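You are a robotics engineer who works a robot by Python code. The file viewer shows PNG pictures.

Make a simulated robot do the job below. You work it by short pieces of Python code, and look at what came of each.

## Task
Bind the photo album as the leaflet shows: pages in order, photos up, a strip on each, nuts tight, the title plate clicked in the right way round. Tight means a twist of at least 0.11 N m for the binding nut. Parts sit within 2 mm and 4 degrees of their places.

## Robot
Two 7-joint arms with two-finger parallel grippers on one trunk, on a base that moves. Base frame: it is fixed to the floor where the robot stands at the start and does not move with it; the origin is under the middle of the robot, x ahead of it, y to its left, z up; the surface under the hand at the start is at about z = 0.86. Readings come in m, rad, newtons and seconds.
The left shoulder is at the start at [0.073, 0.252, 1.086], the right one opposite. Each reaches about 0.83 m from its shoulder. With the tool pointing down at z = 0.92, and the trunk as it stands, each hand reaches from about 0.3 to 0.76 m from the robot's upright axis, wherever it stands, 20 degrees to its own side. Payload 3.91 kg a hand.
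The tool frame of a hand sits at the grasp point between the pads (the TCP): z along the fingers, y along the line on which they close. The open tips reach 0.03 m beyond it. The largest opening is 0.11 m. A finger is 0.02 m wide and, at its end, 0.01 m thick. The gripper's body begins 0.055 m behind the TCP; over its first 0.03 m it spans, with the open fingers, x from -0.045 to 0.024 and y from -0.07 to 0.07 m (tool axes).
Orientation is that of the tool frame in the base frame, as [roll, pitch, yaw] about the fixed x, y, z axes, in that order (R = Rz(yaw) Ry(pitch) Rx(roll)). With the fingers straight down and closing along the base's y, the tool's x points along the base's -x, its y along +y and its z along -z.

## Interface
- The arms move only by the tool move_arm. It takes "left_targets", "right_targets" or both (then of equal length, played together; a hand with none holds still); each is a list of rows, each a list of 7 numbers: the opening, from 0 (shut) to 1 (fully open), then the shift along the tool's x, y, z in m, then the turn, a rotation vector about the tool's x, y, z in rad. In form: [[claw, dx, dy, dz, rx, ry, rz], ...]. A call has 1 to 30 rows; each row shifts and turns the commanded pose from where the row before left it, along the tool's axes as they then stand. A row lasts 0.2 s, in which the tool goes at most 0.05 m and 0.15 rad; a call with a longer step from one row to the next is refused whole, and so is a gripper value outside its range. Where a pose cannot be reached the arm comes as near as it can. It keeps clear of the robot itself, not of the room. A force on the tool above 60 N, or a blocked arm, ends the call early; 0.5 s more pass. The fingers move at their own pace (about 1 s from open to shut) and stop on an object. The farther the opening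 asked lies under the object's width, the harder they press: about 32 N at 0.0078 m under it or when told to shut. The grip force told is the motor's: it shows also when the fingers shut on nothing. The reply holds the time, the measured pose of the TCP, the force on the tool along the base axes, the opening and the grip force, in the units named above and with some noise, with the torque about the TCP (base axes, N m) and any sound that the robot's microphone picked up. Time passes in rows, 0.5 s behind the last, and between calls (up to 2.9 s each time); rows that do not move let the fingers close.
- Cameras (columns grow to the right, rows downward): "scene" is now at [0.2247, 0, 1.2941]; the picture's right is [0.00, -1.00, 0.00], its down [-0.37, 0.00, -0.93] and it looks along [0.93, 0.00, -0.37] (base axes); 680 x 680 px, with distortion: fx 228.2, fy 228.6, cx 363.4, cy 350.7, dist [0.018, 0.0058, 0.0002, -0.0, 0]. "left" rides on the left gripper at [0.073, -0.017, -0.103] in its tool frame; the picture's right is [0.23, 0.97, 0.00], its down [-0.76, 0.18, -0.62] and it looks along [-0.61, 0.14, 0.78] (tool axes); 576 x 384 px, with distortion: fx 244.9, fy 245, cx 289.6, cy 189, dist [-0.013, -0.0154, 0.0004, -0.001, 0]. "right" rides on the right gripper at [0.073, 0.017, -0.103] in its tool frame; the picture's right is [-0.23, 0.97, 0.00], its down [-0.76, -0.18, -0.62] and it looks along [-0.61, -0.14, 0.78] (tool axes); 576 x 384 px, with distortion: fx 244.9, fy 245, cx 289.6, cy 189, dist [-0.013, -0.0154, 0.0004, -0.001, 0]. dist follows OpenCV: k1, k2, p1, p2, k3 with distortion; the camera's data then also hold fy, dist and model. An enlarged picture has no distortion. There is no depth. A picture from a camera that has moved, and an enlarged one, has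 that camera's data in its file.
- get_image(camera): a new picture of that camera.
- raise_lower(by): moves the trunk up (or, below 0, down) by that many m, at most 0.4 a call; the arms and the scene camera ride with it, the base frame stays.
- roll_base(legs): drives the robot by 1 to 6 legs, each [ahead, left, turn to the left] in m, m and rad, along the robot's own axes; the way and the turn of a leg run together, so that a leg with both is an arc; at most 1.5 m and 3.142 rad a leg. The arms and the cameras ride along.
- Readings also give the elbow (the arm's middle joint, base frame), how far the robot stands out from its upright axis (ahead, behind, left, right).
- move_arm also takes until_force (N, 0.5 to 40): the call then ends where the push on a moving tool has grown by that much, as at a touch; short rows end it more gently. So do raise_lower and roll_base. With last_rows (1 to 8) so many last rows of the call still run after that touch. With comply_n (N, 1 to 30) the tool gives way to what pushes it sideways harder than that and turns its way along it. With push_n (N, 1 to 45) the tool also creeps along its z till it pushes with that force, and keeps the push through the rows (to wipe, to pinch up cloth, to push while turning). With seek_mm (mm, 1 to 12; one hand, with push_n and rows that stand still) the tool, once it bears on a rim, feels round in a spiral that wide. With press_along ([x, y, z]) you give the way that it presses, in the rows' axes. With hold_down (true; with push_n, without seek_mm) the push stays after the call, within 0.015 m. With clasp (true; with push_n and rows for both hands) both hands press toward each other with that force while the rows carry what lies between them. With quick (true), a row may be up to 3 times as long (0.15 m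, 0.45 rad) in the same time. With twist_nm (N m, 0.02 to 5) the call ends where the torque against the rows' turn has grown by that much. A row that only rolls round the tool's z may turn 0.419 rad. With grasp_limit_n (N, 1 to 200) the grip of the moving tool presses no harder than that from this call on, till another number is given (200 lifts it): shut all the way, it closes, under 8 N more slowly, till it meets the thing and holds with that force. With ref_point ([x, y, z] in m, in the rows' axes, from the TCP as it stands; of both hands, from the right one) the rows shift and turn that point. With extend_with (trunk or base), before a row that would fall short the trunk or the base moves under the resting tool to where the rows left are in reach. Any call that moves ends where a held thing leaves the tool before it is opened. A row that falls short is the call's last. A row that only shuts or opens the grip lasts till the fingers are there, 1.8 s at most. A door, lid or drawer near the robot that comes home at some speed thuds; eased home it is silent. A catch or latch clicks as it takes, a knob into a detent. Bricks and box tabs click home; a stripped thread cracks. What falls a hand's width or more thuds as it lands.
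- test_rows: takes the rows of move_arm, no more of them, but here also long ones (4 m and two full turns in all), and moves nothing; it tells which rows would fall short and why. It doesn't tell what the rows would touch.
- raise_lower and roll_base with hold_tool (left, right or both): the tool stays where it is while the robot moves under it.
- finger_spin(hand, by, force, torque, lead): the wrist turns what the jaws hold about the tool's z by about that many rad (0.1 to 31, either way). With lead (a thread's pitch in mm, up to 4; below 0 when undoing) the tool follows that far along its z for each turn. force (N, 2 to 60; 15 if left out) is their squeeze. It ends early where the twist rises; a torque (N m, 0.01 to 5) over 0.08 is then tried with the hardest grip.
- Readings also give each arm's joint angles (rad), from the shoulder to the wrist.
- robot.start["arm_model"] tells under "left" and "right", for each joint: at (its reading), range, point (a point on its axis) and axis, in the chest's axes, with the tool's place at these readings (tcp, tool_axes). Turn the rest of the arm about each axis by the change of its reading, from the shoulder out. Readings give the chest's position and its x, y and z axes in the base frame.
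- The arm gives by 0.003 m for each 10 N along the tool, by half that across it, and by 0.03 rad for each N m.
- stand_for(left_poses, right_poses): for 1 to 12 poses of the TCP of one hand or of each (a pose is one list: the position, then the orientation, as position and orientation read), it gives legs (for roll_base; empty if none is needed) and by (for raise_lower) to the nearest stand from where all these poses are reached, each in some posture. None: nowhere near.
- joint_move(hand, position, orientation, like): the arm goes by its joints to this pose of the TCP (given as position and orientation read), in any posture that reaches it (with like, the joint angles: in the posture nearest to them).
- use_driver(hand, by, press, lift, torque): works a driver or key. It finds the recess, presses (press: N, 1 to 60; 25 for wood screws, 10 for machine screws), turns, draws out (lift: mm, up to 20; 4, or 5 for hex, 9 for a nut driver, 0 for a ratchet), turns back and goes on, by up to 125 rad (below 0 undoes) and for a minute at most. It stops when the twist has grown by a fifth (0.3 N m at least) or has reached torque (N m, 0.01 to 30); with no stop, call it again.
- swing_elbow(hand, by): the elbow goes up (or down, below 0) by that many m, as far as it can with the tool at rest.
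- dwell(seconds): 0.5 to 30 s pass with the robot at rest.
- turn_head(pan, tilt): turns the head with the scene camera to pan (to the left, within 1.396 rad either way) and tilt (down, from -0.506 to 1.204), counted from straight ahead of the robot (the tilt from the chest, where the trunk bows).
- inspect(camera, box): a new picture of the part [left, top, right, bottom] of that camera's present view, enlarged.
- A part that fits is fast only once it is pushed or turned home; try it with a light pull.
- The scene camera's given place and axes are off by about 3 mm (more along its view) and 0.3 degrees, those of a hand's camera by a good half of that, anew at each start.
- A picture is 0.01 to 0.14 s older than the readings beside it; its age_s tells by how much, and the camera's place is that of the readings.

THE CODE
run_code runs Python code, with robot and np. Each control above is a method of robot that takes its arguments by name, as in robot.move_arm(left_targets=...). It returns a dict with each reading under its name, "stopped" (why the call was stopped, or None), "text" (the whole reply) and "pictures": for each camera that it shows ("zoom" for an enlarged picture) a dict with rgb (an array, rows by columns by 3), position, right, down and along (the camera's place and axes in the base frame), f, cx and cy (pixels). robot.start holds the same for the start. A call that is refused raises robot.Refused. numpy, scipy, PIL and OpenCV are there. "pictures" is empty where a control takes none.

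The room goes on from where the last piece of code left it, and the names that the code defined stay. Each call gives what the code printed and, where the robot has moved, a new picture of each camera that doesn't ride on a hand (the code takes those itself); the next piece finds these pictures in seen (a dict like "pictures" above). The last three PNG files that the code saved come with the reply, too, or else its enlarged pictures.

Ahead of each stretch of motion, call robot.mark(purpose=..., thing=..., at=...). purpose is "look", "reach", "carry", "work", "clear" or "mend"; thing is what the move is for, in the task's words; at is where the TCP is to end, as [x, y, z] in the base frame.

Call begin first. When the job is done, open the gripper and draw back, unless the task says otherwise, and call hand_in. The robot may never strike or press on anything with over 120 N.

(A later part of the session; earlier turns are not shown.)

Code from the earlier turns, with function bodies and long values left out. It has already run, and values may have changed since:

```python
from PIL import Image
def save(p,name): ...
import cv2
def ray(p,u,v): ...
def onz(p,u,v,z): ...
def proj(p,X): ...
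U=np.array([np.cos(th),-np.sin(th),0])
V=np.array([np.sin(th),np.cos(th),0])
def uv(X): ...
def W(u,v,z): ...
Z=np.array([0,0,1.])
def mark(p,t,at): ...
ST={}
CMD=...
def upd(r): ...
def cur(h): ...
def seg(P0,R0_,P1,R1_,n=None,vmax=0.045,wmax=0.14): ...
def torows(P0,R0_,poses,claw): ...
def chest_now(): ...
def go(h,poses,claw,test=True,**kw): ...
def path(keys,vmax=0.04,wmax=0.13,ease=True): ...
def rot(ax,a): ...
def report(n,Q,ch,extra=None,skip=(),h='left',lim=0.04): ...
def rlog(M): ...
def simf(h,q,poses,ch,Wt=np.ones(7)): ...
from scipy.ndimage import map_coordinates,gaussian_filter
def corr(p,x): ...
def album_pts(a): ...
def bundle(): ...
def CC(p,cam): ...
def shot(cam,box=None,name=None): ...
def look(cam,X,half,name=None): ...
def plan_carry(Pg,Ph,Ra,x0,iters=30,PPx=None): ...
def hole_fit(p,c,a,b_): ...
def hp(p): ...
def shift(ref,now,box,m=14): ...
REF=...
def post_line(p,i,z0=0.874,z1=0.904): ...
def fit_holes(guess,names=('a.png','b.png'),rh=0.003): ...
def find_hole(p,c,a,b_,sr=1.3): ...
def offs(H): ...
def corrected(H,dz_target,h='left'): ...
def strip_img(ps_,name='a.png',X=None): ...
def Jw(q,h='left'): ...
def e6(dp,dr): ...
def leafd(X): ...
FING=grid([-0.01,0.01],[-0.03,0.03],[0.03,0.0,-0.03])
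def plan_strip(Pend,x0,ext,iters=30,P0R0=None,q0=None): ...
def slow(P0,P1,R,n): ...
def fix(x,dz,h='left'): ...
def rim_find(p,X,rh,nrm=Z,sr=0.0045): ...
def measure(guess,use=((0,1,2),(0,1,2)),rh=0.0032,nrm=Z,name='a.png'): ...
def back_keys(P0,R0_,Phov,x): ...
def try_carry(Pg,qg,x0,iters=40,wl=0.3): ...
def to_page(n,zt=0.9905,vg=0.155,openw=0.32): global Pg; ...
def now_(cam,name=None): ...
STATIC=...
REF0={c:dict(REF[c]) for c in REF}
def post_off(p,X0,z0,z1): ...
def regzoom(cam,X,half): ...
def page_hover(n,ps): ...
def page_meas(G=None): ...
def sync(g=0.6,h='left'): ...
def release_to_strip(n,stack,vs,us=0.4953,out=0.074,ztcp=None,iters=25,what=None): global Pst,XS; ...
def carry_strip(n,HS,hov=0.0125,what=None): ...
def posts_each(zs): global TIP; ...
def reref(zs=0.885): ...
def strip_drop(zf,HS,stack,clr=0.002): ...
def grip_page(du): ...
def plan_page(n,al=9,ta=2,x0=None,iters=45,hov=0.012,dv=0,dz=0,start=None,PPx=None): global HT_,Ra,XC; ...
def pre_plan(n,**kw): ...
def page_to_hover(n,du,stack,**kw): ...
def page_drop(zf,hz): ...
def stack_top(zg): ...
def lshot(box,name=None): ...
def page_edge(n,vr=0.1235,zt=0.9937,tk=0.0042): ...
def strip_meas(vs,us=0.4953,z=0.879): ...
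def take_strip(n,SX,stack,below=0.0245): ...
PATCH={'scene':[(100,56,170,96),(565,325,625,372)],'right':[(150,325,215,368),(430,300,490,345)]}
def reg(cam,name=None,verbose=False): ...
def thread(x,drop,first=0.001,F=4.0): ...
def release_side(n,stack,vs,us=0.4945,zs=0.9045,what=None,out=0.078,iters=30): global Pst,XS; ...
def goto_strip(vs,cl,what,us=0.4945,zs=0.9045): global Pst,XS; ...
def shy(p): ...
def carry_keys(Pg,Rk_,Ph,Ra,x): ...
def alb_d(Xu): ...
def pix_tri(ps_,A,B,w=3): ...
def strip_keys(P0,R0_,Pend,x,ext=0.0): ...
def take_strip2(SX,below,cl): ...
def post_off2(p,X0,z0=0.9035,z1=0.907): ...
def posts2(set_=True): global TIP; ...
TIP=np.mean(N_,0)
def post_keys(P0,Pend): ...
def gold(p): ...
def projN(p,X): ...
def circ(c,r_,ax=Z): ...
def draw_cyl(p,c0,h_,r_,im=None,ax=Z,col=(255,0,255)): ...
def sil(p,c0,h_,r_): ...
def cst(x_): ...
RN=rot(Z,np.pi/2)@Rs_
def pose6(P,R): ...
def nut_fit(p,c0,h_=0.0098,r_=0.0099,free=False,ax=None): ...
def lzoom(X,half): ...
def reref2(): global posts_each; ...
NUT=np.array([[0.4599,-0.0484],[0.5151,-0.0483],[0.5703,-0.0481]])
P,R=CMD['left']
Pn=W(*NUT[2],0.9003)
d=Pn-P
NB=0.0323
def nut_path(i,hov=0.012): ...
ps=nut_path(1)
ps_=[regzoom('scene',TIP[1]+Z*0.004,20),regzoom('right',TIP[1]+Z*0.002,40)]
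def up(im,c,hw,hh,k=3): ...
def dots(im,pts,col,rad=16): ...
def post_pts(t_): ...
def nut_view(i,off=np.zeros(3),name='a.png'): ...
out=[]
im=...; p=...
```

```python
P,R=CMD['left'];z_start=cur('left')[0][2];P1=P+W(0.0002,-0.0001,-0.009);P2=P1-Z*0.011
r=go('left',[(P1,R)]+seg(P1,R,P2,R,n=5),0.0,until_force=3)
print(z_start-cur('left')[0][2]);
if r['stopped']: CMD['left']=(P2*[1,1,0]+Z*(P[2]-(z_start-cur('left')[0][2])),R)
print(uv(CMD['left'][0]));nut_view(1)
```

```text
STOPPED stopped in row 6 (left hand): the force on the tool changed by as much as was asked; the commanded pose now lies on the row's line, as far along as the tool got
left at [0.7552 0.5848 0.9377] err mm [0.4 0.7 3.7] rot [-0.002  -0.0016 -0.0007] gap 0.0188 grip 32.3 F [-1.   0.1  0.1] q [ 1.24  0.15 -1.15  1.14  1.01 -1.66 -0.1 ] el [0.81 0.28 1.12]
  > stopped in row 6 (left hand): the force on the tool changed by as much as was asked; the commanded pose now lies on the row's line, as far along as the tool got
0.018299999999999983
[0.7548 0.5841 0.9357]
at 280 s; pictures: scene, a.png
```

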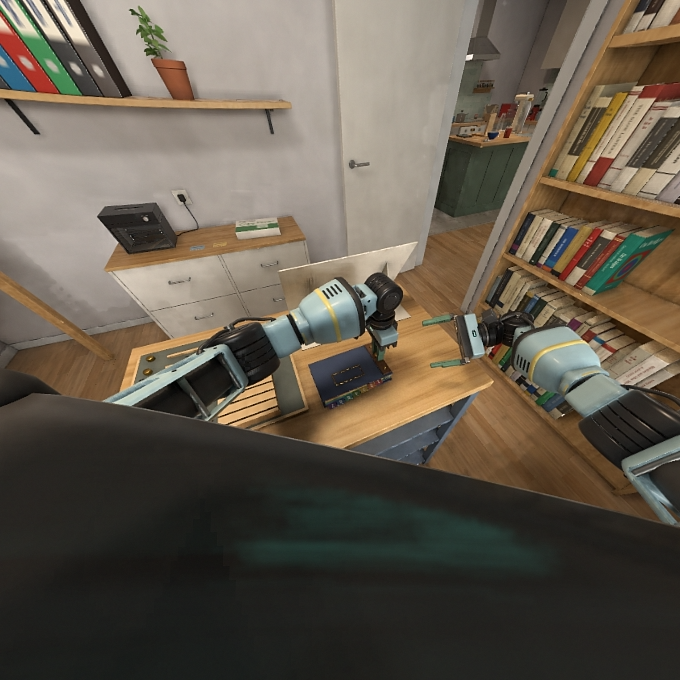

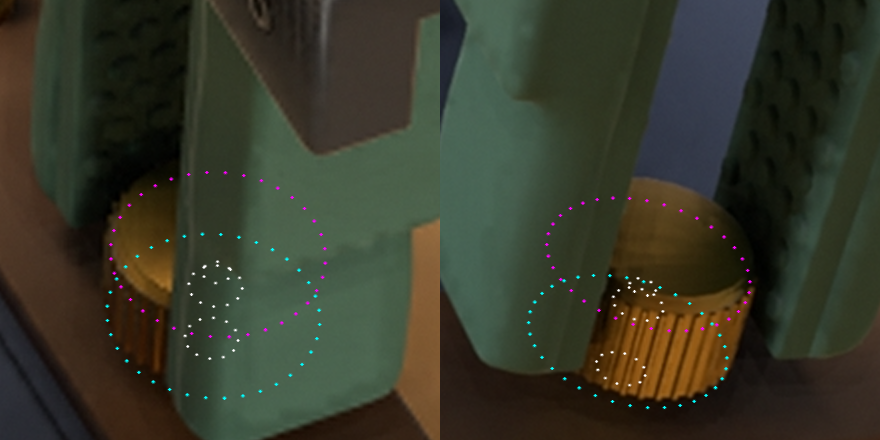

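```python
NZ0=regzoom('right',TIP[1]+Z*0.002,32)
mark('work','the first binding nut',CMD['left'][0]-Z*0.004)
r=upd(robot.finger_spin(hand='left',by=6.28,force=15,lead=1.0));print(r['text'])
P,R=cur('left');print(uv(P),uv(rlog(R@RN.T)))
NZ1=regzoom('right',TIP[1]+Z*0.002,32)
Image.fromarray(np.hstack([up(np.asarray(p['rgb']).astype(np.uint8),projN(p,TIP[1]),130,110,2)[0] for p in(NZ0,NZ1)])).save('a.png');reg('right','b.png');
```

```text
t: 303.8
left_position: [0.883, 0.36, 0.9372]
left_orientation: [-3.138, -0.006, -1.846]
left_wrist_force: [0.4, -0.5, 0.0]
left_mean force: [0.1, -0.06, 0.09]
left_torque: [0.0, 0.03, 0.0]
left_finger_gap: 0.0312
left_grasp_force: 0.0
left_joint angles: [1.133, 0.091, -0.932, 1.133, 0.799, -1.765, -0.19]
left_elbow: [0.8797, 0.057, 1.0925]
right_position: [0.9932, 0.4786, 0.9778]
right_orientation: [2.13, -1.049, -1.188]
right_wrist_force: [0.3, 0.8, -0.7]
right_mean force: [-0.01, -0.06, -0.01]
right_torque: [0.0, 0.01, -0.01]
right_finger_gap: 0.1101
right_grasp_force: 0.1
right_joint angles: [1.187, 0.34, -1.112, 0.688, -0.756, 1.421, -2.208]
right_elbow: [1.3418, 0.4323, 1.1092]
trunk travel left (down, up): [-0.511, 0.003]
robot x, y, heading: [1.2711, -0.0063, 2.256]
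stands out: [0.632, 0.28, 0.338, 0.411]
chest position: [1.2747, -0.019, 1.2604]
chest axes: [[-0.6296, 0.765, -0.1359], [-0.7721, -0.6355, 0.0], [-0.0863, 0.1049, 0.9907]]
head pan, tilt: [0.201, 0.85]
fingers rolled: 6.283
strokes: 4
[0.7547 0.5829 0.9372] [-0.006  -0.0036 -0.0047]
at 304 s; pictures: scene, a.png, b.png
```

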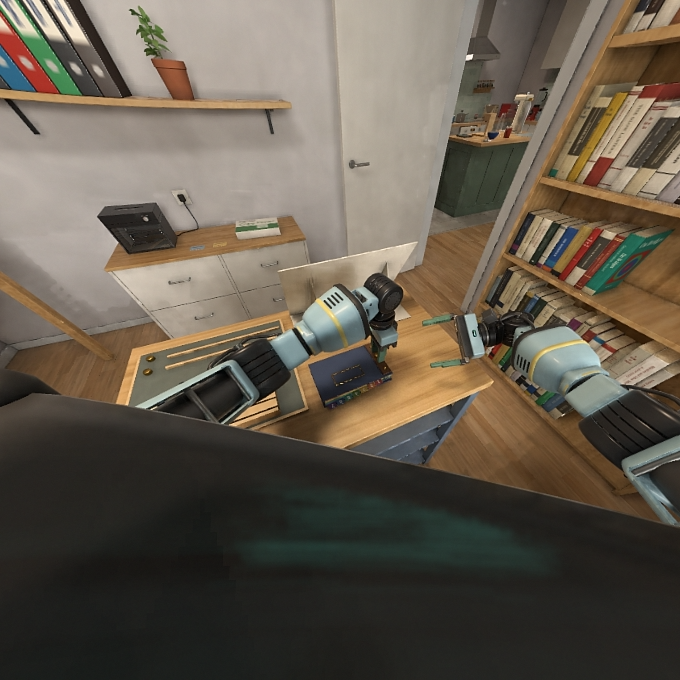

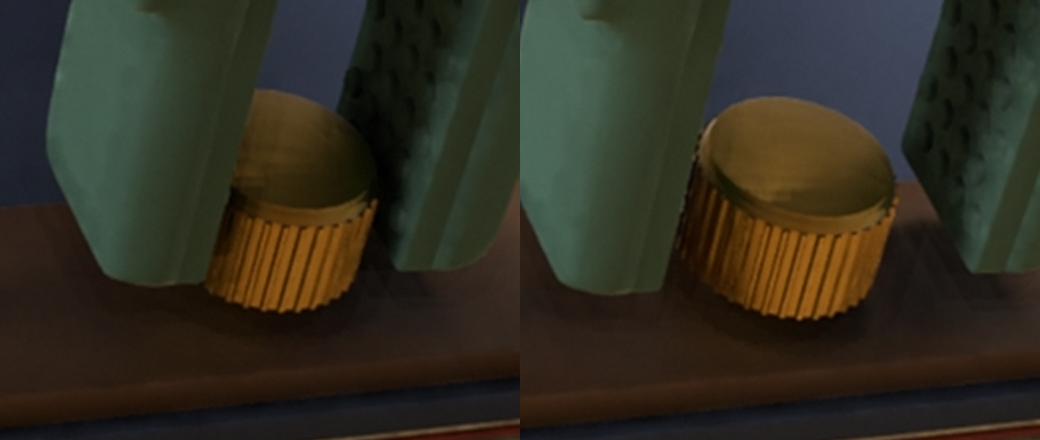

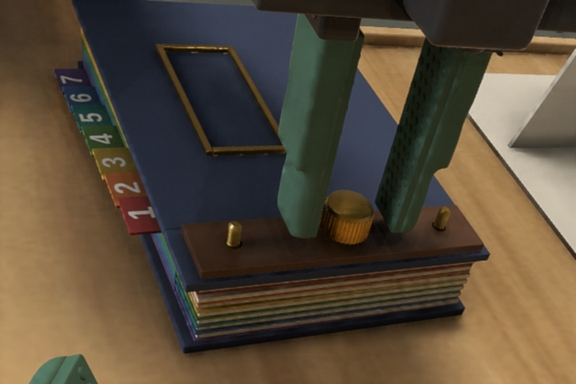

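```python
ps_=[reg('scene'),reg('right')]
Image.fromarray(np.asarray(ps_[0]['rgb']).astype(np.uint8)).save('b.png')
def nut_z(i,z0,p=None,name='a.png'):
    p=regzoom('right',TIP[i]+Z*0.002,32) if p is None else p
    im=np.asarray(p['rgb']).astype(float);ch_=gaussian_filter(im[...,0]+im[...,1]-1.5*im[...,2],1.0)
    o=np.array(p['position']);d=(o-TIP[i])*[1,1,0];d/=np.linalg.norm(d);e=np.cross(Z,d);an=np.linspace(-0.9,0.9,40);zs=np.arange(z0-0.003,z0+0.003,0.00005);pr=[]
    for z_ in zs:
        w_=projN(p,TIP[i]*[1,1,0]+Z*z_+0.0101*(np.cos(an)[:,None]*d+np.sin(an)[:,None]*e));pr.append(map_coordinates(ch_,[w_[:,1],w_[:,0]],order=1).mean())
    zb=zs[np.argmax(np.gradient(pr))];v_,f_=up(im.astype(np.uint8),projN(p,TIP[i]),130,110,2)
    dots(v_,f_(projN(p,circ(TIP[i]*[1,1,0]+Z*zb,0.0101)[::2])),(0,255,255));dots(v_,f_(projN(p,circ(TIP[i]*[1,1,0]+Z*(zb+0.0105),0.0101)[::2])),(255,0,255))
    if name: Image.fromarray(v_).save(name)
    return zb
print(nut_z(1,0.904,NZ0),nut_z(1,0.904,NZ1),nut_z(1,0.904))
yaw=0.027
G=[TIP[1]*[1,1,0]+rot(Z,yaw)@W(a_,b_,0.900) for a_,b_ in((0.062,0.013),(0.062,-0.013))]
for X_ in G: print(proj(ps_[0],X_).round(1),proj(ps_[1],X_).round(1))
```

```text
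0.9045999999999996 0.9037499999999997 0.9037499999999997
[588.7 280.1] [200.1 270.3]
[534.4 301.6] [181.1 224.1]
at 304 s; pictures: b.png, a.png
```

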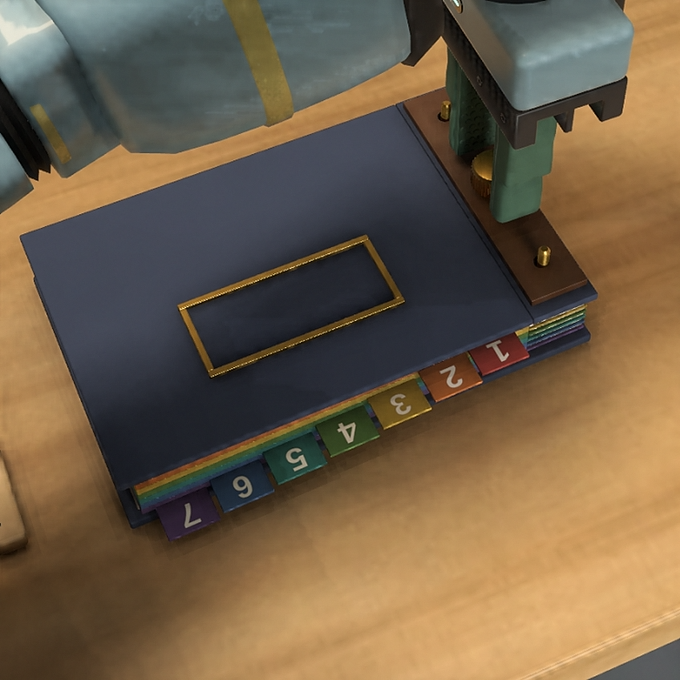

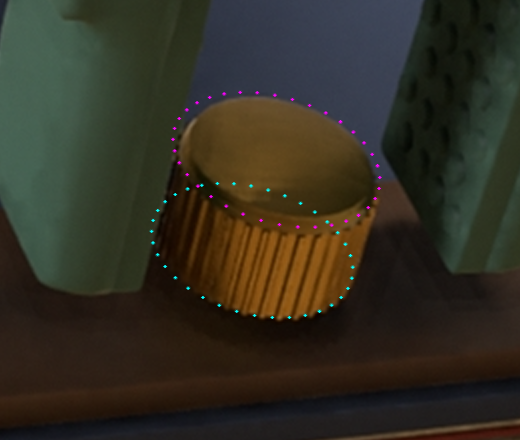

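```python
def spin(by,**kw):
    r=upd(robot.finger_spin(hand='left',by=by,**kw));P,R=cur('left')
    print('t',r['t'],r['stopped'],uv(P).round(4),uv(rlog(R@RN.T)).round(3),'gap',r['left_finger_gap'],'q',np.round(r['left_joint angles'],2),'el',uv(np.array(r['left_elbow'])).round(2))
    for l in r['text'].split('\n'):
        if not any(l.startswith(w) for w in('t:','left_','right_','trunk','robot x','stands','chest','head','left joints','right joints')):print('  >',l)
    return r
r=spin(18.85,force=15,lead=0.85);print(nut_z(1,0.9015));reg('right','b.png');
```

```text
t 366.5 None [0.756  0.5851 0.9363] [-0.013 -0.007 -0.021] gap 0.0308 q [ 1.04  0.   -0.72  1.12  0.57 -1.85 -0.32] el [0.86 0.3  1.07]
  > fingers rolled: 18.85
  > strokes: 8
0.9014999999999996
at 367 s; pictures: scene, a.png, b.png
```

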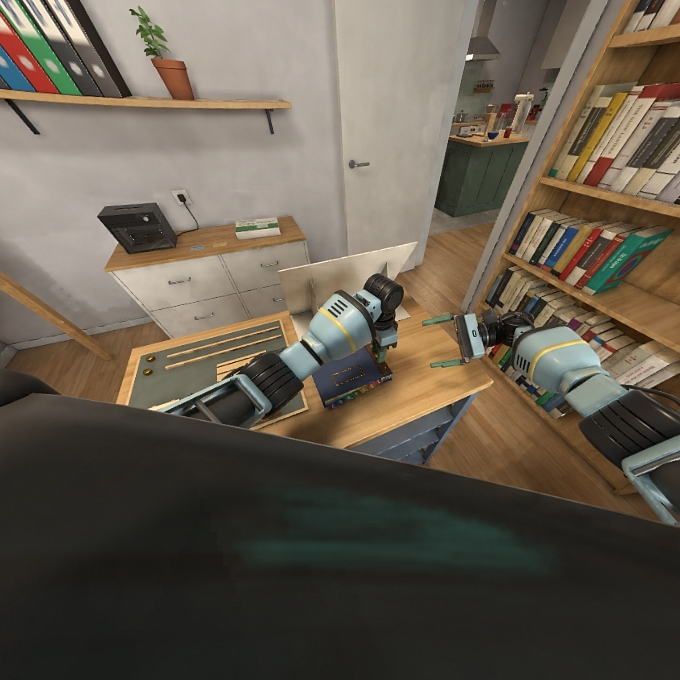

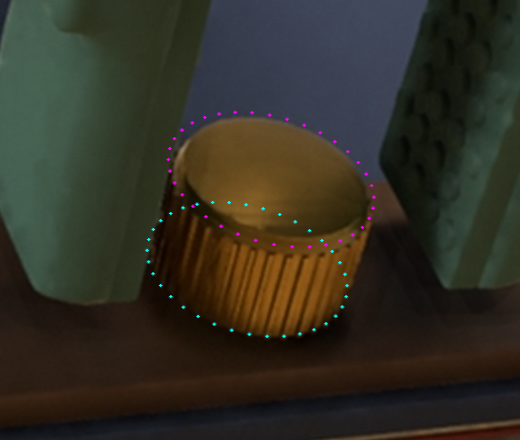

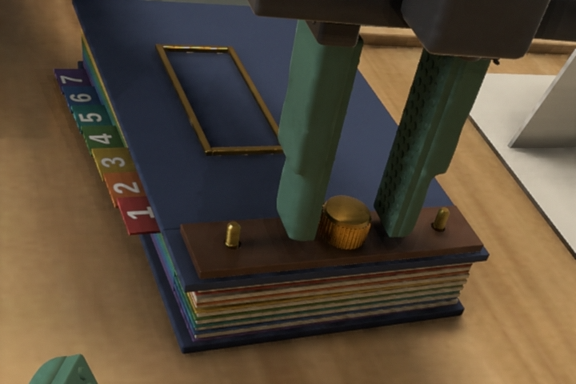

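```python
r=spin(14.0,force=15,lead=0.9);print(nut_z(1,0.9005));reg('right','b.png');
```

```text
t 423.4 None [0.7568 0.5845 0.9337] [-0.005 -0.009 -1.441] gap 0.0298 q [ 1.12  0.08 -0.93  1.13  0.79 -1.76 -1.63] el [0.84 0.29 1.09]
  > fingers rolled: 13.998
  > strokes: 8
0.9018499999999995
at 423 s; pictures: scene, a.png, b.png
```

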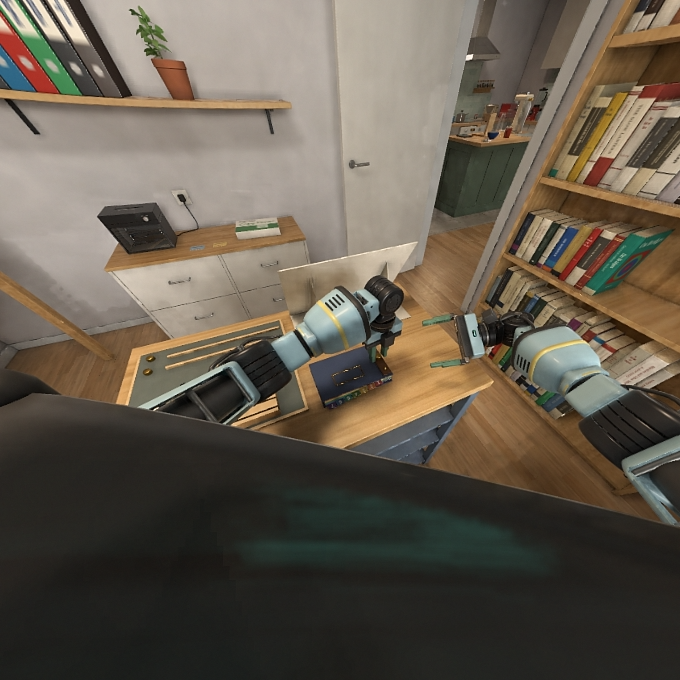

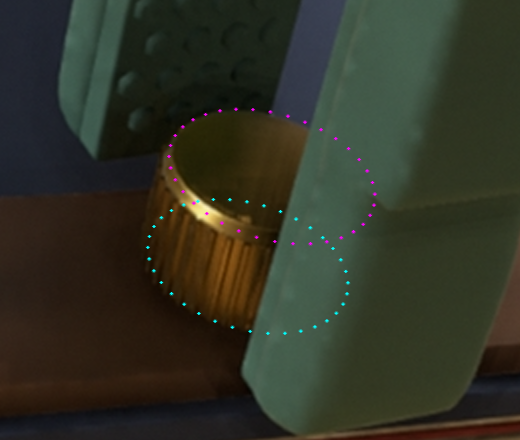

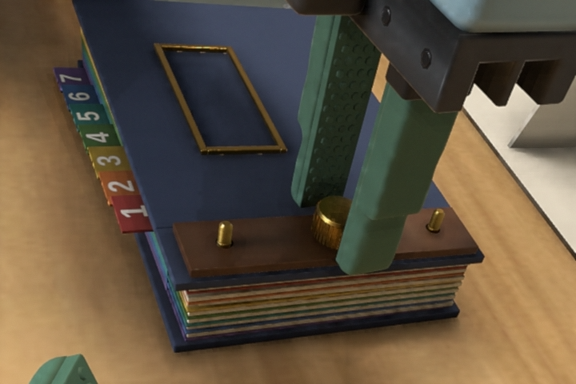

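```python
def post_off3(p,X0,z0=0.9035,z1=0.9068):
    im=np.asarray(p['rgb']).astype(float);ch_=im[...,1]-0.9*im[...,2];sg=np.linspace(-3,3,241);pr=[]
    for z in np.linspace(z0,z1,14):
        X=np.array([X0[0],X0[1],z]);c=proj(p,X);d=proj(p,X+Z*0.002)-c;d/=np.linalg.norm(d);nn=np.array([-d[1],d[0]])
        rp=0.0025*p['f']/((X-p['position'])@p['along']);Xs=c+sg[:,None]*rp*nn;pr.append(map_coordinates(ch_,[Xs[:,1],Xs[:,0]],order=1))
    pr=np.mean(pr,0);e=[]
    for arr,ss in((pr,sg),(pr[::-1],sg[::-1])):
        bg=np.median(arr[:15]);i0=np.argmax(arr>bg+12);lv=arr[min(i0+7,len(arr)-1)];th_=bg+0.5*(lv-bg);i=np.argmax(arr>th_);e.append(np.interp(th_,arr[i-1:i+1],ss[i-1:i+1]))
    X=np.array([X0[0],X0[1],(z0+z1)/2]);c=proj(p,X);d=proj(p,X+Z*0.002)-c;d/=np.linalg.norm(d)
    return c+np.array([-d[1],d[0]])*np.mean(e)*0.0025*p['f']/((X-p['position'])@p['along']),abs(e[1]-e[0])*2.5
ps_=[reg('scene'),reg('right')];print(ps_[0]['shift'],ps_[1]['shift'])
vis=[]
for p in(regzoom('scene',TIP[1]-Z*0.004,18),regzoom('right',TIP[1]-Z*0.006,40)):
    im=np.ascontiguousarray(np.asarray(p['rgb']).astype(np.uint8)).copy();im=cv2.resize(im,None,fx=2,fy=2,interpolation=cv2.INTER_CUBIC)
    for t_ in TIP: dots(im,2*projN(p,post_pts(t_))+0.5,(255,255,255),12)
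    vis.append(im)
Image.fromarray(vis[0][150:1200,350:1050]).save('a.png');Image.fromarray(vis[1]).save('b.png');lzoom(TIP[1],60);save(lzoom(TIP[1],60),'c.png')
```

```text
registration weak scene [(array([-3.9239,  5.4576]), 0.17085132002830505), (array([2.1805, 7.7088]), 0.8858873248100281)]
[0. 0.] [-4.6223  2.7529]
registration weak scene [(array([1.6506, 4.5612]), 0.15497514605522156), (array([2.1978, 7.7058]), 0.8861996531486511)]
at 423 s; pictures: a.png, b.png, c.png
```

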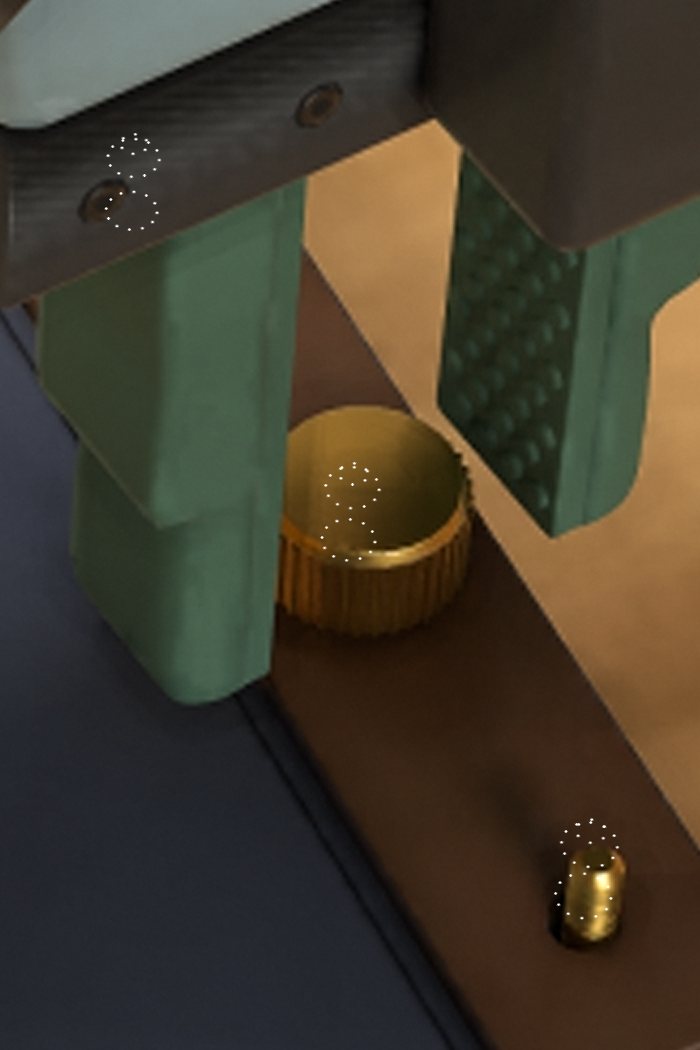

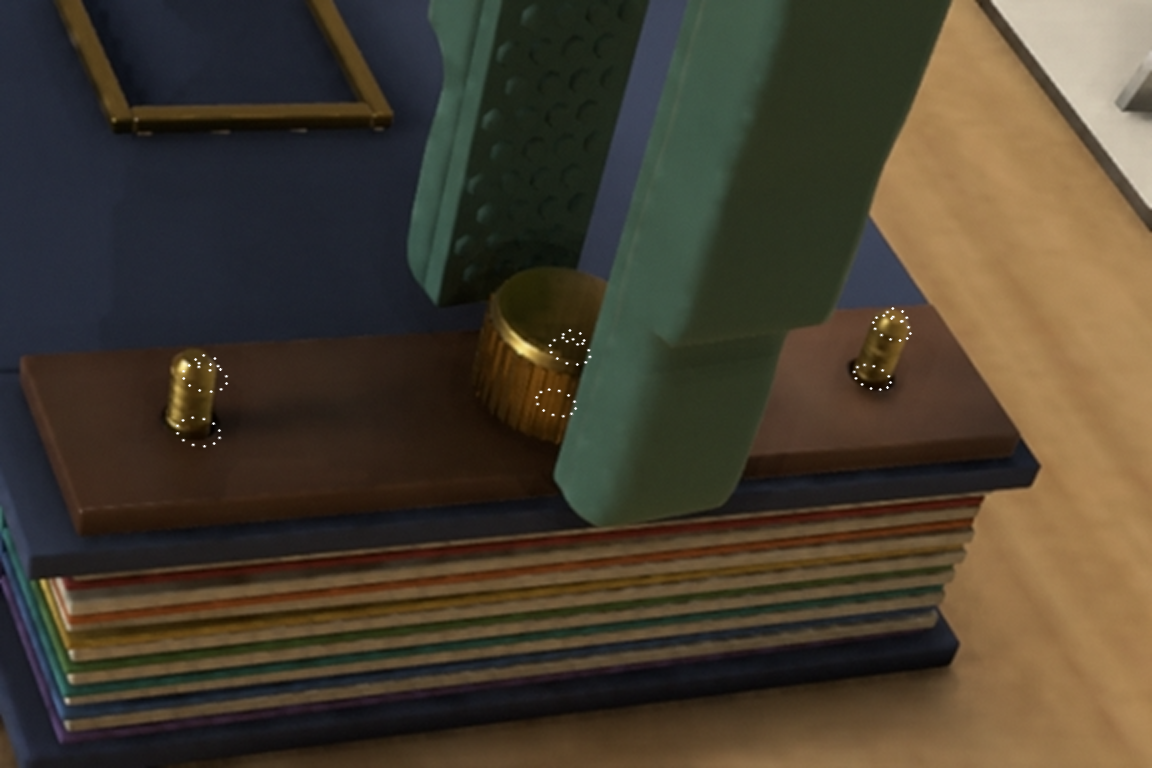

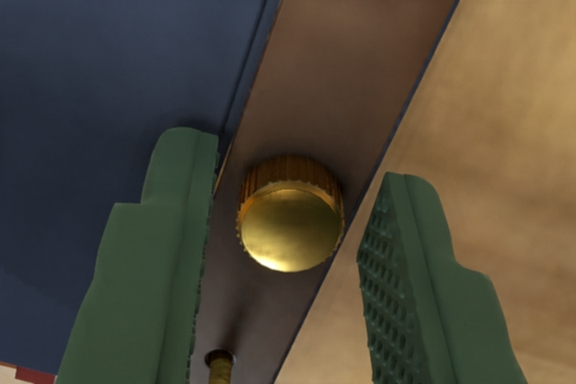

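```python
print(PATCH,{k:[b_ for b_,X in v] for k,v in STATIC.items()})
reref2();print([(REF[c]['p']['cx']-REF0[c]['p']['cx'],REF[c]['p']['cy']-REF0[c]['p']['cy']) for c in REF])
def shiftTIP(du,dv,dyaw=0):
    global TIP
    c=TIP[1].copy();TIP=np.array([c+rot(Z,dyaw)@(t_-c)+W(du,dv,0) for t_ in TIP])
ps_=[regzoom('scene',TIP[1]-Z*0.004,18),regzoom('right',TIP[1]-Z*0.006,40)]
A=[];b_=[]
for k_,i in((0,0),(1,0),(1,2)):
    c,w_=post_off3(ps_[k_],TIP[i]+U*0.002);o,d=ray(ps_[k_],*c);n=np.cross(d,Z);n/=np.linalg.norm(n);nu=uv(n);A.append([nu[0],nu[1],nu[1]*0.046*(1-i)]);b_.append(n@(o-TIP[i]));print(k_,i,w_,nu.round(2),b_[-1])
print(np.linalg.solve(A,b_))
p=[reg('scene'),reg('right')]
Image.fromarray(np.asarray(p[0]['rgb']).astype(np.uint8)).save('a.png')
look('right',TIP[1]-Z*0.004,32,'b.png');
```

```text
{'scene': [(100, 56, 170, 96), (565, 325, 625, 372)], 'right': [(150, 325, 215, 368), (430, 300, 490, 345)]} {'scene': [(60, 20, 230, 110), (100, 56, 170, 96)], 'right': [(420, 55, 490, 110)]}
static patches hidden scene
static patches hidden right
[(0.0, 0.0), (0.0, 0.0)]
0 0 4.854263948098164 [ 0.54  0.84 -0.  ] 0.001233093036525177
1 0 5.019419653835774 [-0.94  0.33  0.  ] -0.0034163423346073997
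1 2 5.141374798657372 [-0.79  0.62  0.  ] -0.0022362913980230785
[ 0.0034 -0.     -0.015 ]
at 423 s; pictures: a.png, b.png
```

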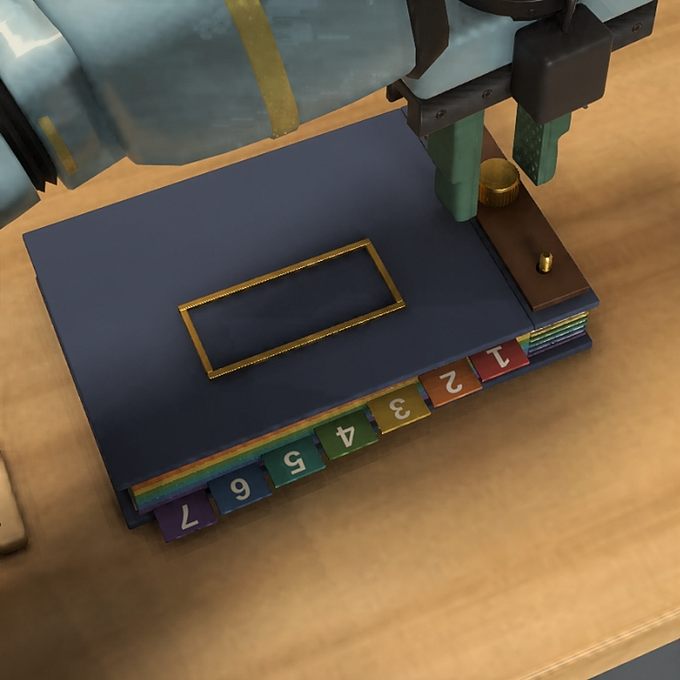

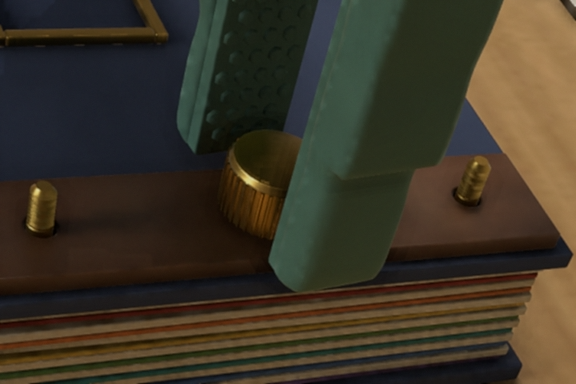

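```python
shiftTIP(0.0032,0,-0.015)
r=spin(4.7,force=15,lead=0.8,torque=0.15)
p=[shot('scene',REF0['scene']['box'],'a.png'),shot('right',REF0['right']['box'],'b.png')]
```

```text
t 436.7 the twist at the wrist rose to the torque asked for [0.758  0.5851 0.9331] [ 0.    -0.014 -2.426] gap 0.0308 q [ 1.2   0.13 -1.08  1.13  0.94 -1.7  -2.55] el [0.82 0.28 1.11]
  > fingers rolled: 0.838
  > strokes: 2
  > stopped: the twist at the wrist rose to the torque asked for
at 437 s; pictures: scene, a.png, b.png
```

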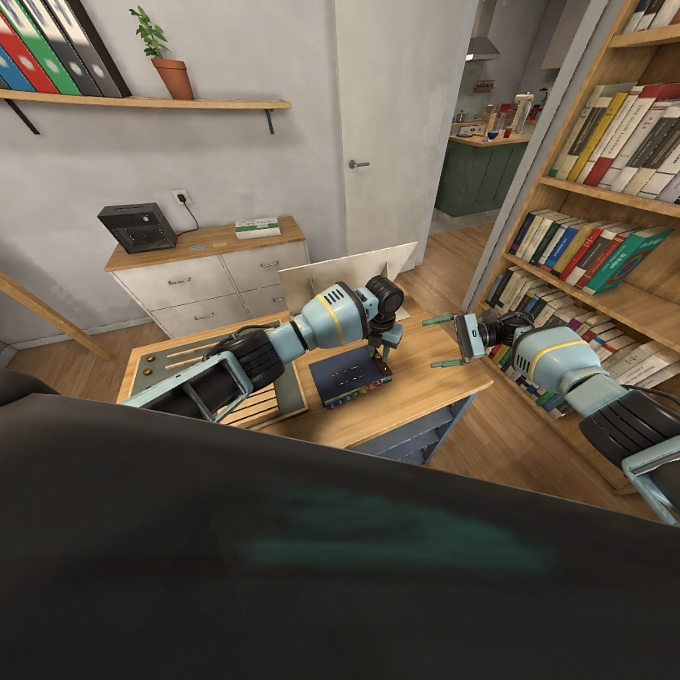

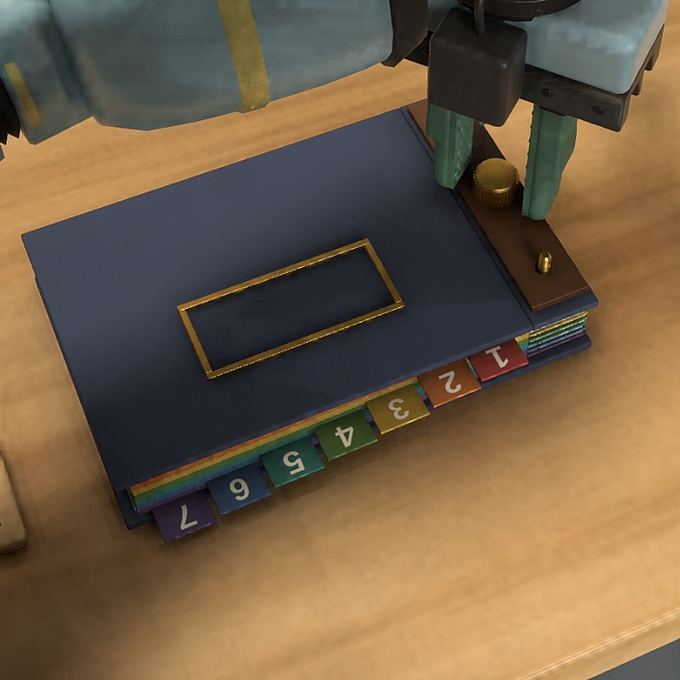

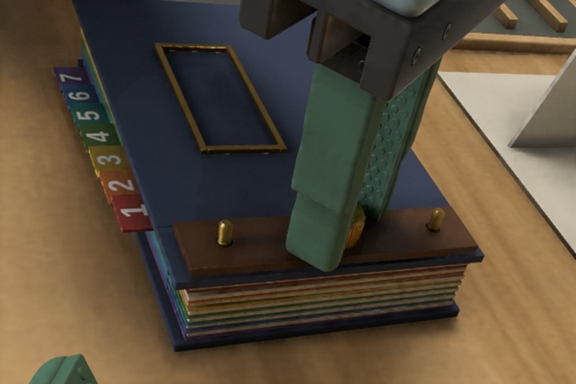

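```python
def to_nut(j,what,zh=0.928,move=True):
    P,R=cur('left');CMD['left']=(P,R);Ph=W(*NUT[j],zh);yw=uv(rlog(R@RN.T))[2]
    if yw>1.0: yw-=2*np.pi
    Ry=lambda f_:rot(Z,yw*f_)@RN
    k=[(P,R),(P+Z*0.032,Ry(0.96)),(W(0.725,0.46,0.98),Ry(0.62)),(W(0.62,0.22,0.98),Ry(0.3)),(Ph+W(0.015,0.06,0.035),Ry(0.04)),(Ph,RN)]
    ps=path(k,wmax=0.14);Q,E=simf('left',np.array(ST['left_joint angles']),ps,chest_now());report('',Q[2:],chest_now(),FING,lim=0.045);print(round(E,4),Q[:,6].round(2),[uv(p_).round(3).tolist() for p_,_ in ps[:3]])
    return ps
ps=to_nut(1,'the second binding nut')
print(robot.test_rows(left_targets=torows(*CMD['left'],ps+[(W(*NUT[1],0.9),RN)],0.29))['text'])
```

```text
20 q [ 0.62  1.11 -0.21  0.91  1.06 -1.56 -1.45] el [ 0.82 -0.06  1.14] dq 0.15 min|j6| 1.56 {'hand-rhand': 0.043, 'held-table': 0.038, 'held-posts': 0.035}
0.0003 [-2.48 -2.33 -2.19 -2.06 -1.92 -1.8  -1.68 -1.58 -1.51 -1.46 -1.42 -1.39 -1.36 -1.34 -1.32 -1.31 -1.31 -1.31 -1.32 -1.35 -1.42 -1.45] [[0.758, 0.585, 0.957], [0.757, 0.582, 0.969], [0.754, 0.569, 0.973]]
every row is in reach
at 437 s; pictures: scene
```

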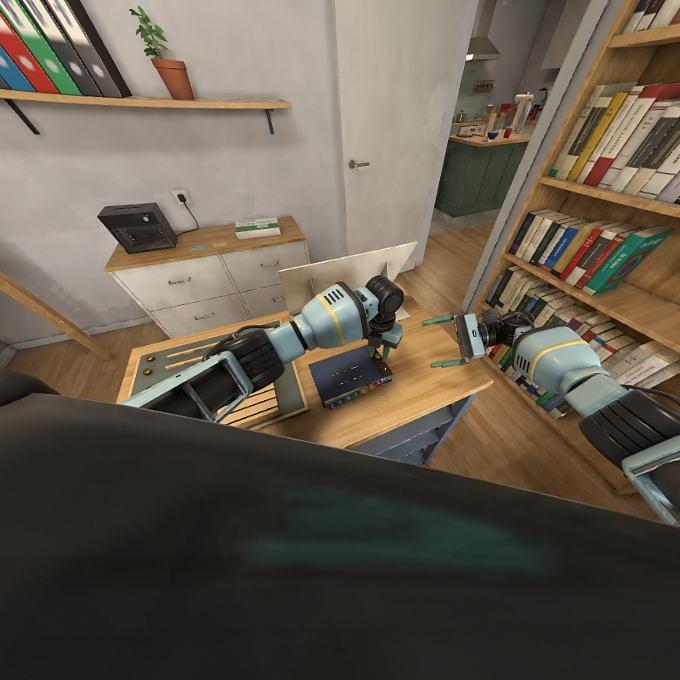

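```python
def hover_nut(j,ps,what,done):
    mark('clear',done,ps[1][0]);go('left',ps[:2],0.29)
    mark('reach',what,W(*NUT[j],0.90));go('left',ps[2:],0.29)
def find_nut(j):
    p=lzoom(W(*NUT[j],0.873),40);c0=W(*NUT[j],0.868)
    g_=np.clip((gold(p)-0.02)/0.1,0,1)*(cv2.dilate(sil(p,c0,0.01,0.019),np.ones((5,5)))>0.5);yy,xx_=np.nonzero(g_>0.6);c0=onz(p,xx_.mean(),yy.mean(),0.873)-Z*0.005
    c,h_,r_,f_=nut_fit(p,c0,free=True);c2=nut_fit(p,c0,h_=0.0085,r_=0.01)[0];print(j,uv(c).round(4),round(h_,4),round(r_,4),round(f_,3),uv(c2).round(4));Image.fromarray(draw_cyl(p,c,h_,r_)).save('a.png');return c,r_
hover_nut(1,ps,'the second binding nut','the first binding nut')
sync(0.8);c,r_=find_nut(1)
reref2();print([(REF[c_]['p']['cx']-REF0[c_]['p']['cx'],REF[c_]['p']['cy']-REF0[c_]['p']['cy']) for c_ in REF]);look('right',TIP[1]-Z*0.004,40,'b.png');
```

```text
left at [0.7568 0.5801 0.9687] err mm [-0.5 -2.  -0.4] rot [ 0.0008  0.0019 -0.0043] gap 0.032 grip 0.1 F [-0.2  0.   0. ] q [ 1.22  0.15 -1.02  1.2   0.93 -1.78 -2.34] el [0.81 0.28 1.11]
left at [ 0.5143 -0.0486  0.9298] err mm [-0.8 -0.3  1.8] rot [-0.001   0.0056 -0.0017] gap 0.032 grip 0.1 F [-1.  -0.5  0.5] q [ 0.81  1.25 -0.72  0.92  1.38 -1.4  -1.4 ] el [ 0.82 -0.07  1.18]
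code165:6: RuntimeWarning: Mean of empty slice.
  g_=np.clip((gold(p)-0.02)/0.1,0,1)*(cv2.dilate(sil(p,c0,0.01,0.019),np.ones((5,5)))>0.5);yy,xx_=np.nonzero(g_>0.6);c0=onz(p,xx_.mean(),yy.mean(),0.873)-Z*0.005
numpy/_core/_methods.py:144: RuntimeWarning: invalid value encountered in scalar divide
  ret = ret.dtype.type(ret / rcount)
code148:16: RuntimeWarning: invalid value encountered in cast
  m=np.zeros(p['rgb'].shape[:2],np.uint8);cv2.fillConvexPoly(m,np.round(hl*16).astype(np.int32),255,cv2.LINE_AA,4);return m/255.
code152:4: RuntimeWarning: invalid value encountered in scalar divide
  x_=np.r_[x_,0,0][:4]/1000;return (np.abs(sil(p,c0+W(x_[0],x_[1],0),h_+x_[2],r_+x_[3])-g_)*ro).sum()/ro.sum()
1 [nan nan nan] 0.0098 0.0099 nan [nan nan nan]
Traceback (most recent call last):
  File "code165", line 9, in <module>
    sync(0.8);c,r_=find_nut(1)
                   ~~~~~~~~^^^
  File "code165", line 7, in find_nut
    c,h_,r_,f_=nut_fit(p,c0,free=True);c2=nut_fit(p,c0,h_=0.0085,r_=0.01)[0];print(j,uv(c).round(4),round(h_,4),round(r_,4),round(f_,3),uv(c2).round(4));Image.fromarray(draw_cyl(p,c,h_,r_)).save('a.png');return c,r_
                                                                                                                                                                         ~~~~~~~~^^^^^^^^^^^
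  File "code148", line 12, in draw_cyl
    for w_ in projN(p,circ(c0+ax*dz,r_,ax))[::2]: cv2.circle(im,tuple(int(round(t_*16)) for t_ in w_),12,col if dz else (0,255,255),-1,cv2.LINE_AA,4)
                                                                ~~~~~^^^^^^^^^^^^^^^^^^^^^^^^^^^^^^^^
  File "code148", line 12, in <genexpr>
    for w_ in projN(p,circ(c0+ax*dz,r_,ax))[::2]: cv2.circle(im,tuple(int(round(t_*16)) for t_ in w_),12,col if dz else (0,255,255),-1,cv2.LINE_AA,4)
                                                                          ~~~~~^^^^^^^
ValueError: cannot convert float NaN to integer
at 442 s; pictures: scene, 822_zoom.png
```

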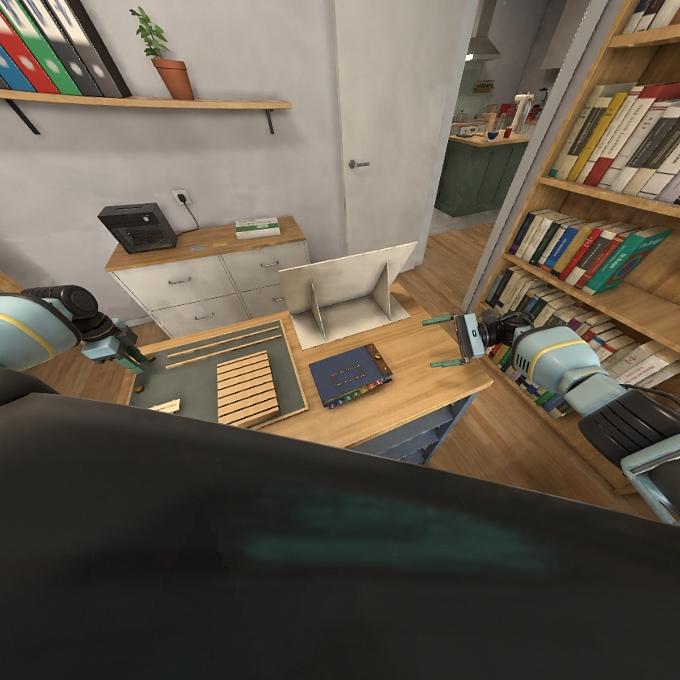

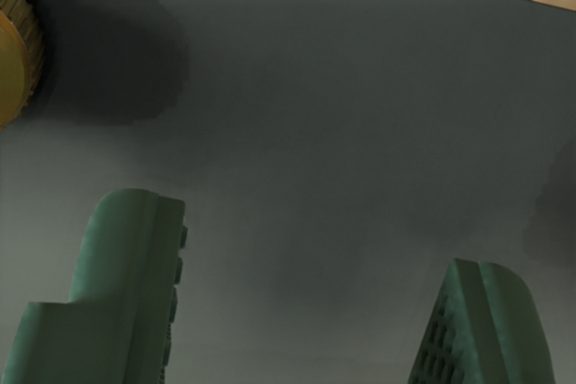

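```python
a=lshot([0,0,576,384],'a.png');b=shot('scene',[105,325,205,425],'b.png');c=shot('scene',REF0['scene']['box'],'c.png')
```

```text
at 442 s; pictures: a.png, b.png, c.png
```

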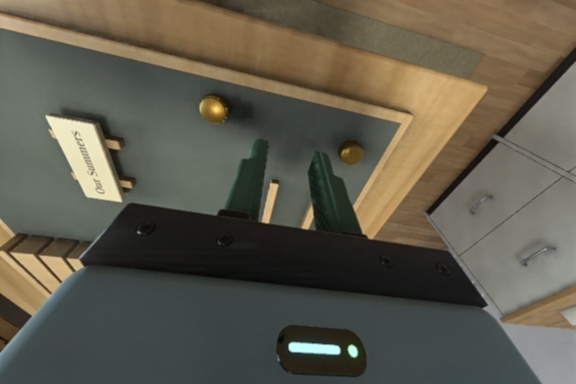

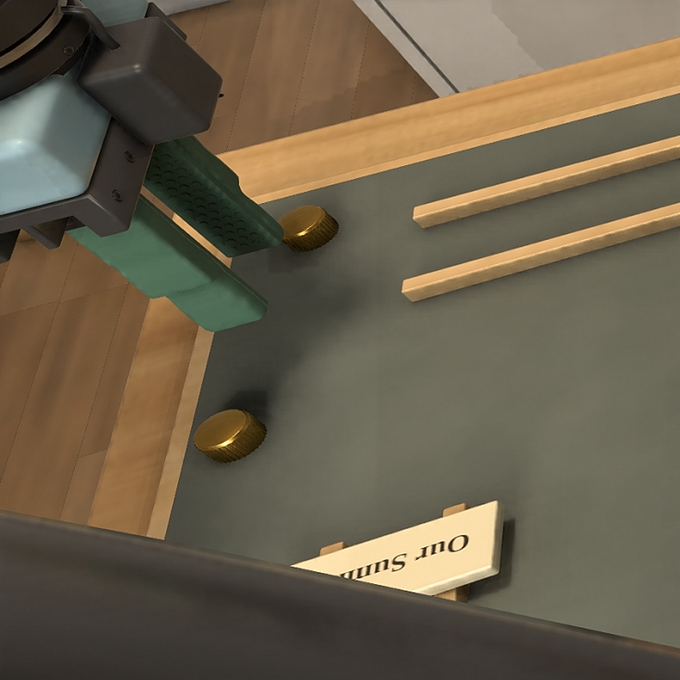

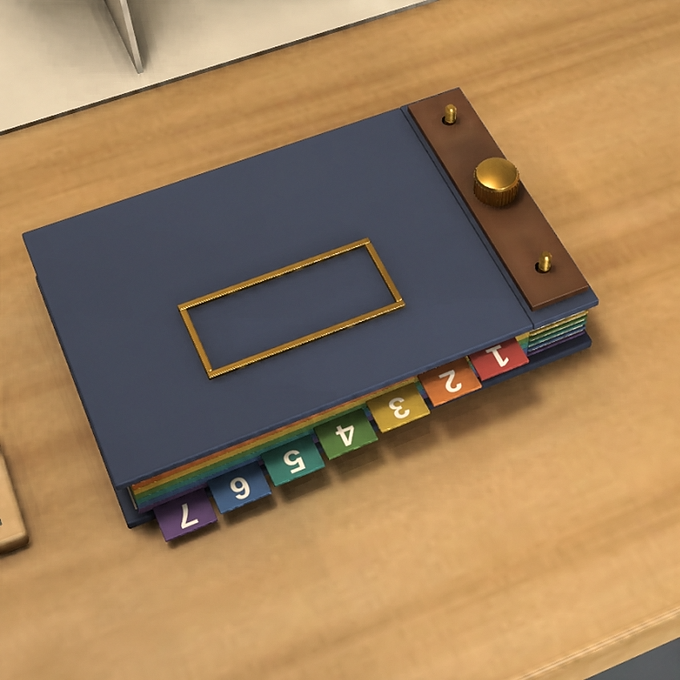

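```python
print(uv(onz(a,213,108,0.874)),uv(onz(a,350,152,0.874)),uv(onz(b,229,430,0.876)))
NUT[1]=uv(onz(a,213,108,0.874))[:2]
c1,r_=find_nut(1);im1=np.asarray(Image.open('a.png')).copy();c0_,r0_=find_nut(0);Image.fromarray(np.hstack([im1,np.asarray(Image.open('a.png'))])).save('a.png')
reref2();print([(REF[c_]['p']['cx']-REF0[c_]['p']['cx'],REF[c_]['p']['cy']-REF0[c_]['p']['cy']) for c_ in REF])
PLV2=lshot([30,100,180,210],'b.png');print(uv(CMD['left'][0]),uv(rlog(CMD['left'][1]@RN.T)))
```

```text
[ 0.5753 -0.0624  0.874 ] [ 0.4602 -0.0508  0.874 ] [ 0.5725 -0.0617  0.876 ]
1 [ 0.5745 -0.0616  0.868 ] 0.0085 0.0101 0.013 [ 0.5745 -0.0616  0.868 ]
0 [ 0.459  -0.0495  0.868 ] 0.009 0.01 0.01 [ 0.4589 -0.0494  0.868 ]
[(np.float64(1.462223105637804), np.float64(-1.3173445849667473)), (np.float64(1.6508970991331466), np.float64(-0.4464364735944173))]
[ 0.5145 -0.0486  0.9294] [-0.0008  0.0045 -0.0013]
at 442 s; pictures: a.png, b.png
```

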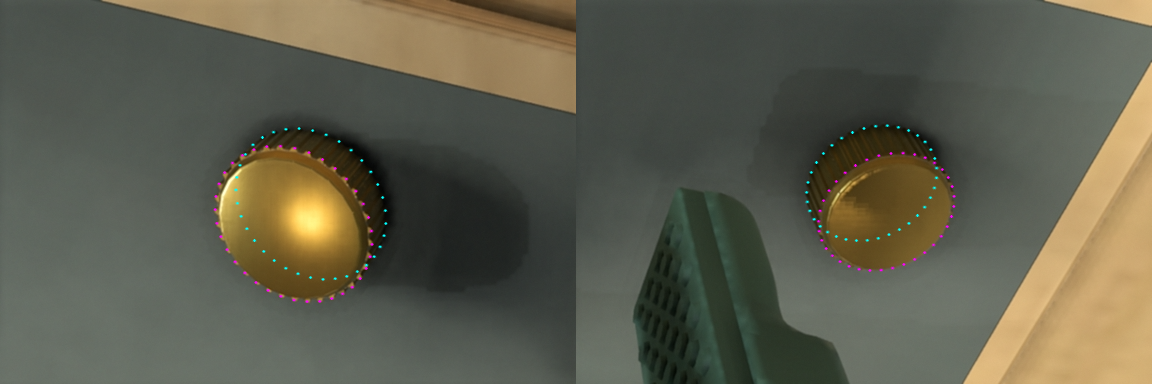

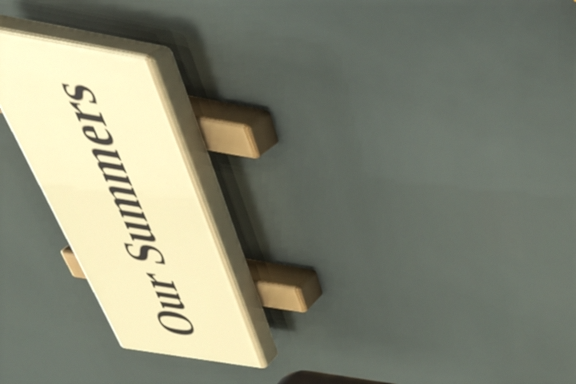

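```python
NUT[1]=uv(c1)[:2];NUT[0]=uv(c0_)[:2]
def grip_nut(j,c,zg=0.9003):
    P,R=CMD['left'];Pn=c*[1,1,0]+Z*zg;d=Pn-P
    ps=seg(P,R,Pn-Z*d[2]*0.5,RN,n=1)+seg(Pn-Z*d[2]*0.5,RN,Pn,RN,n=2)
    r=go('left',ps+[ps[-1]],[0.29]*3+[0.0]);in_hand('a.png');return r
def in_hand(name):
    P,R=CMD['left'];p=lzoom(P+R[:,2]*0.027,36);im=draw_cyl(p,P+R[:,2]*NB,0.009,0.01,ax=-R[:,2]);Image.fromarray(cv2.resize(im,None,fx=1.6,fy=1.6,interpolation=cv2.INTER_CUBIC)).save(name)
P,R=CMD['left'];Ph=W(*NUT[1],0.921)
mark('reach','the second binding nut',W(*NUT[1],0.90))
go('left',path([(P,R),((P+Ph)/2+Z*0.003,RN),(Ph,RN)],vmax=0.025),0.29)
c1,r_=find_nut(1)
if np.linalg.norm(uv(c1)[:2]-NUT[1])<0.004: r=grip_nut(1,c1,zg=0.9008)
```

```text
left at [ 0.5762 -0.0642  0.9198] err mm [ 1.7 -2.6 -1.2] rot [-0.002  -0.0016 -0.0017] gap 0.032 grip 0.0 F [ 0.3 -0.   0.4] q [ 0.49  1.5  -0.74  1.25  1.63 -1.18 -1.25] el [ 0.86 -0.12  1.22]
1 [ 0.572  -0.0589  0.868 ] 0.0086 0.0102 0.01 [ 0.572 -0.059  0.868]
left at [ 0.5734 -0.06    0.9012] err mm [ 1.4 -1.1  0.4] rot [-0.002  -0.0066 -0.0007] gap 0.019 grip 32.1 F [-0.1  0.1  0. ] q [ 0.49  1.45 -0.74  1.21  1.6  -1.18 -1.26] el [ 0.85 -0.12  1.21]
at 445 s; pictures: scene, a.png
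```

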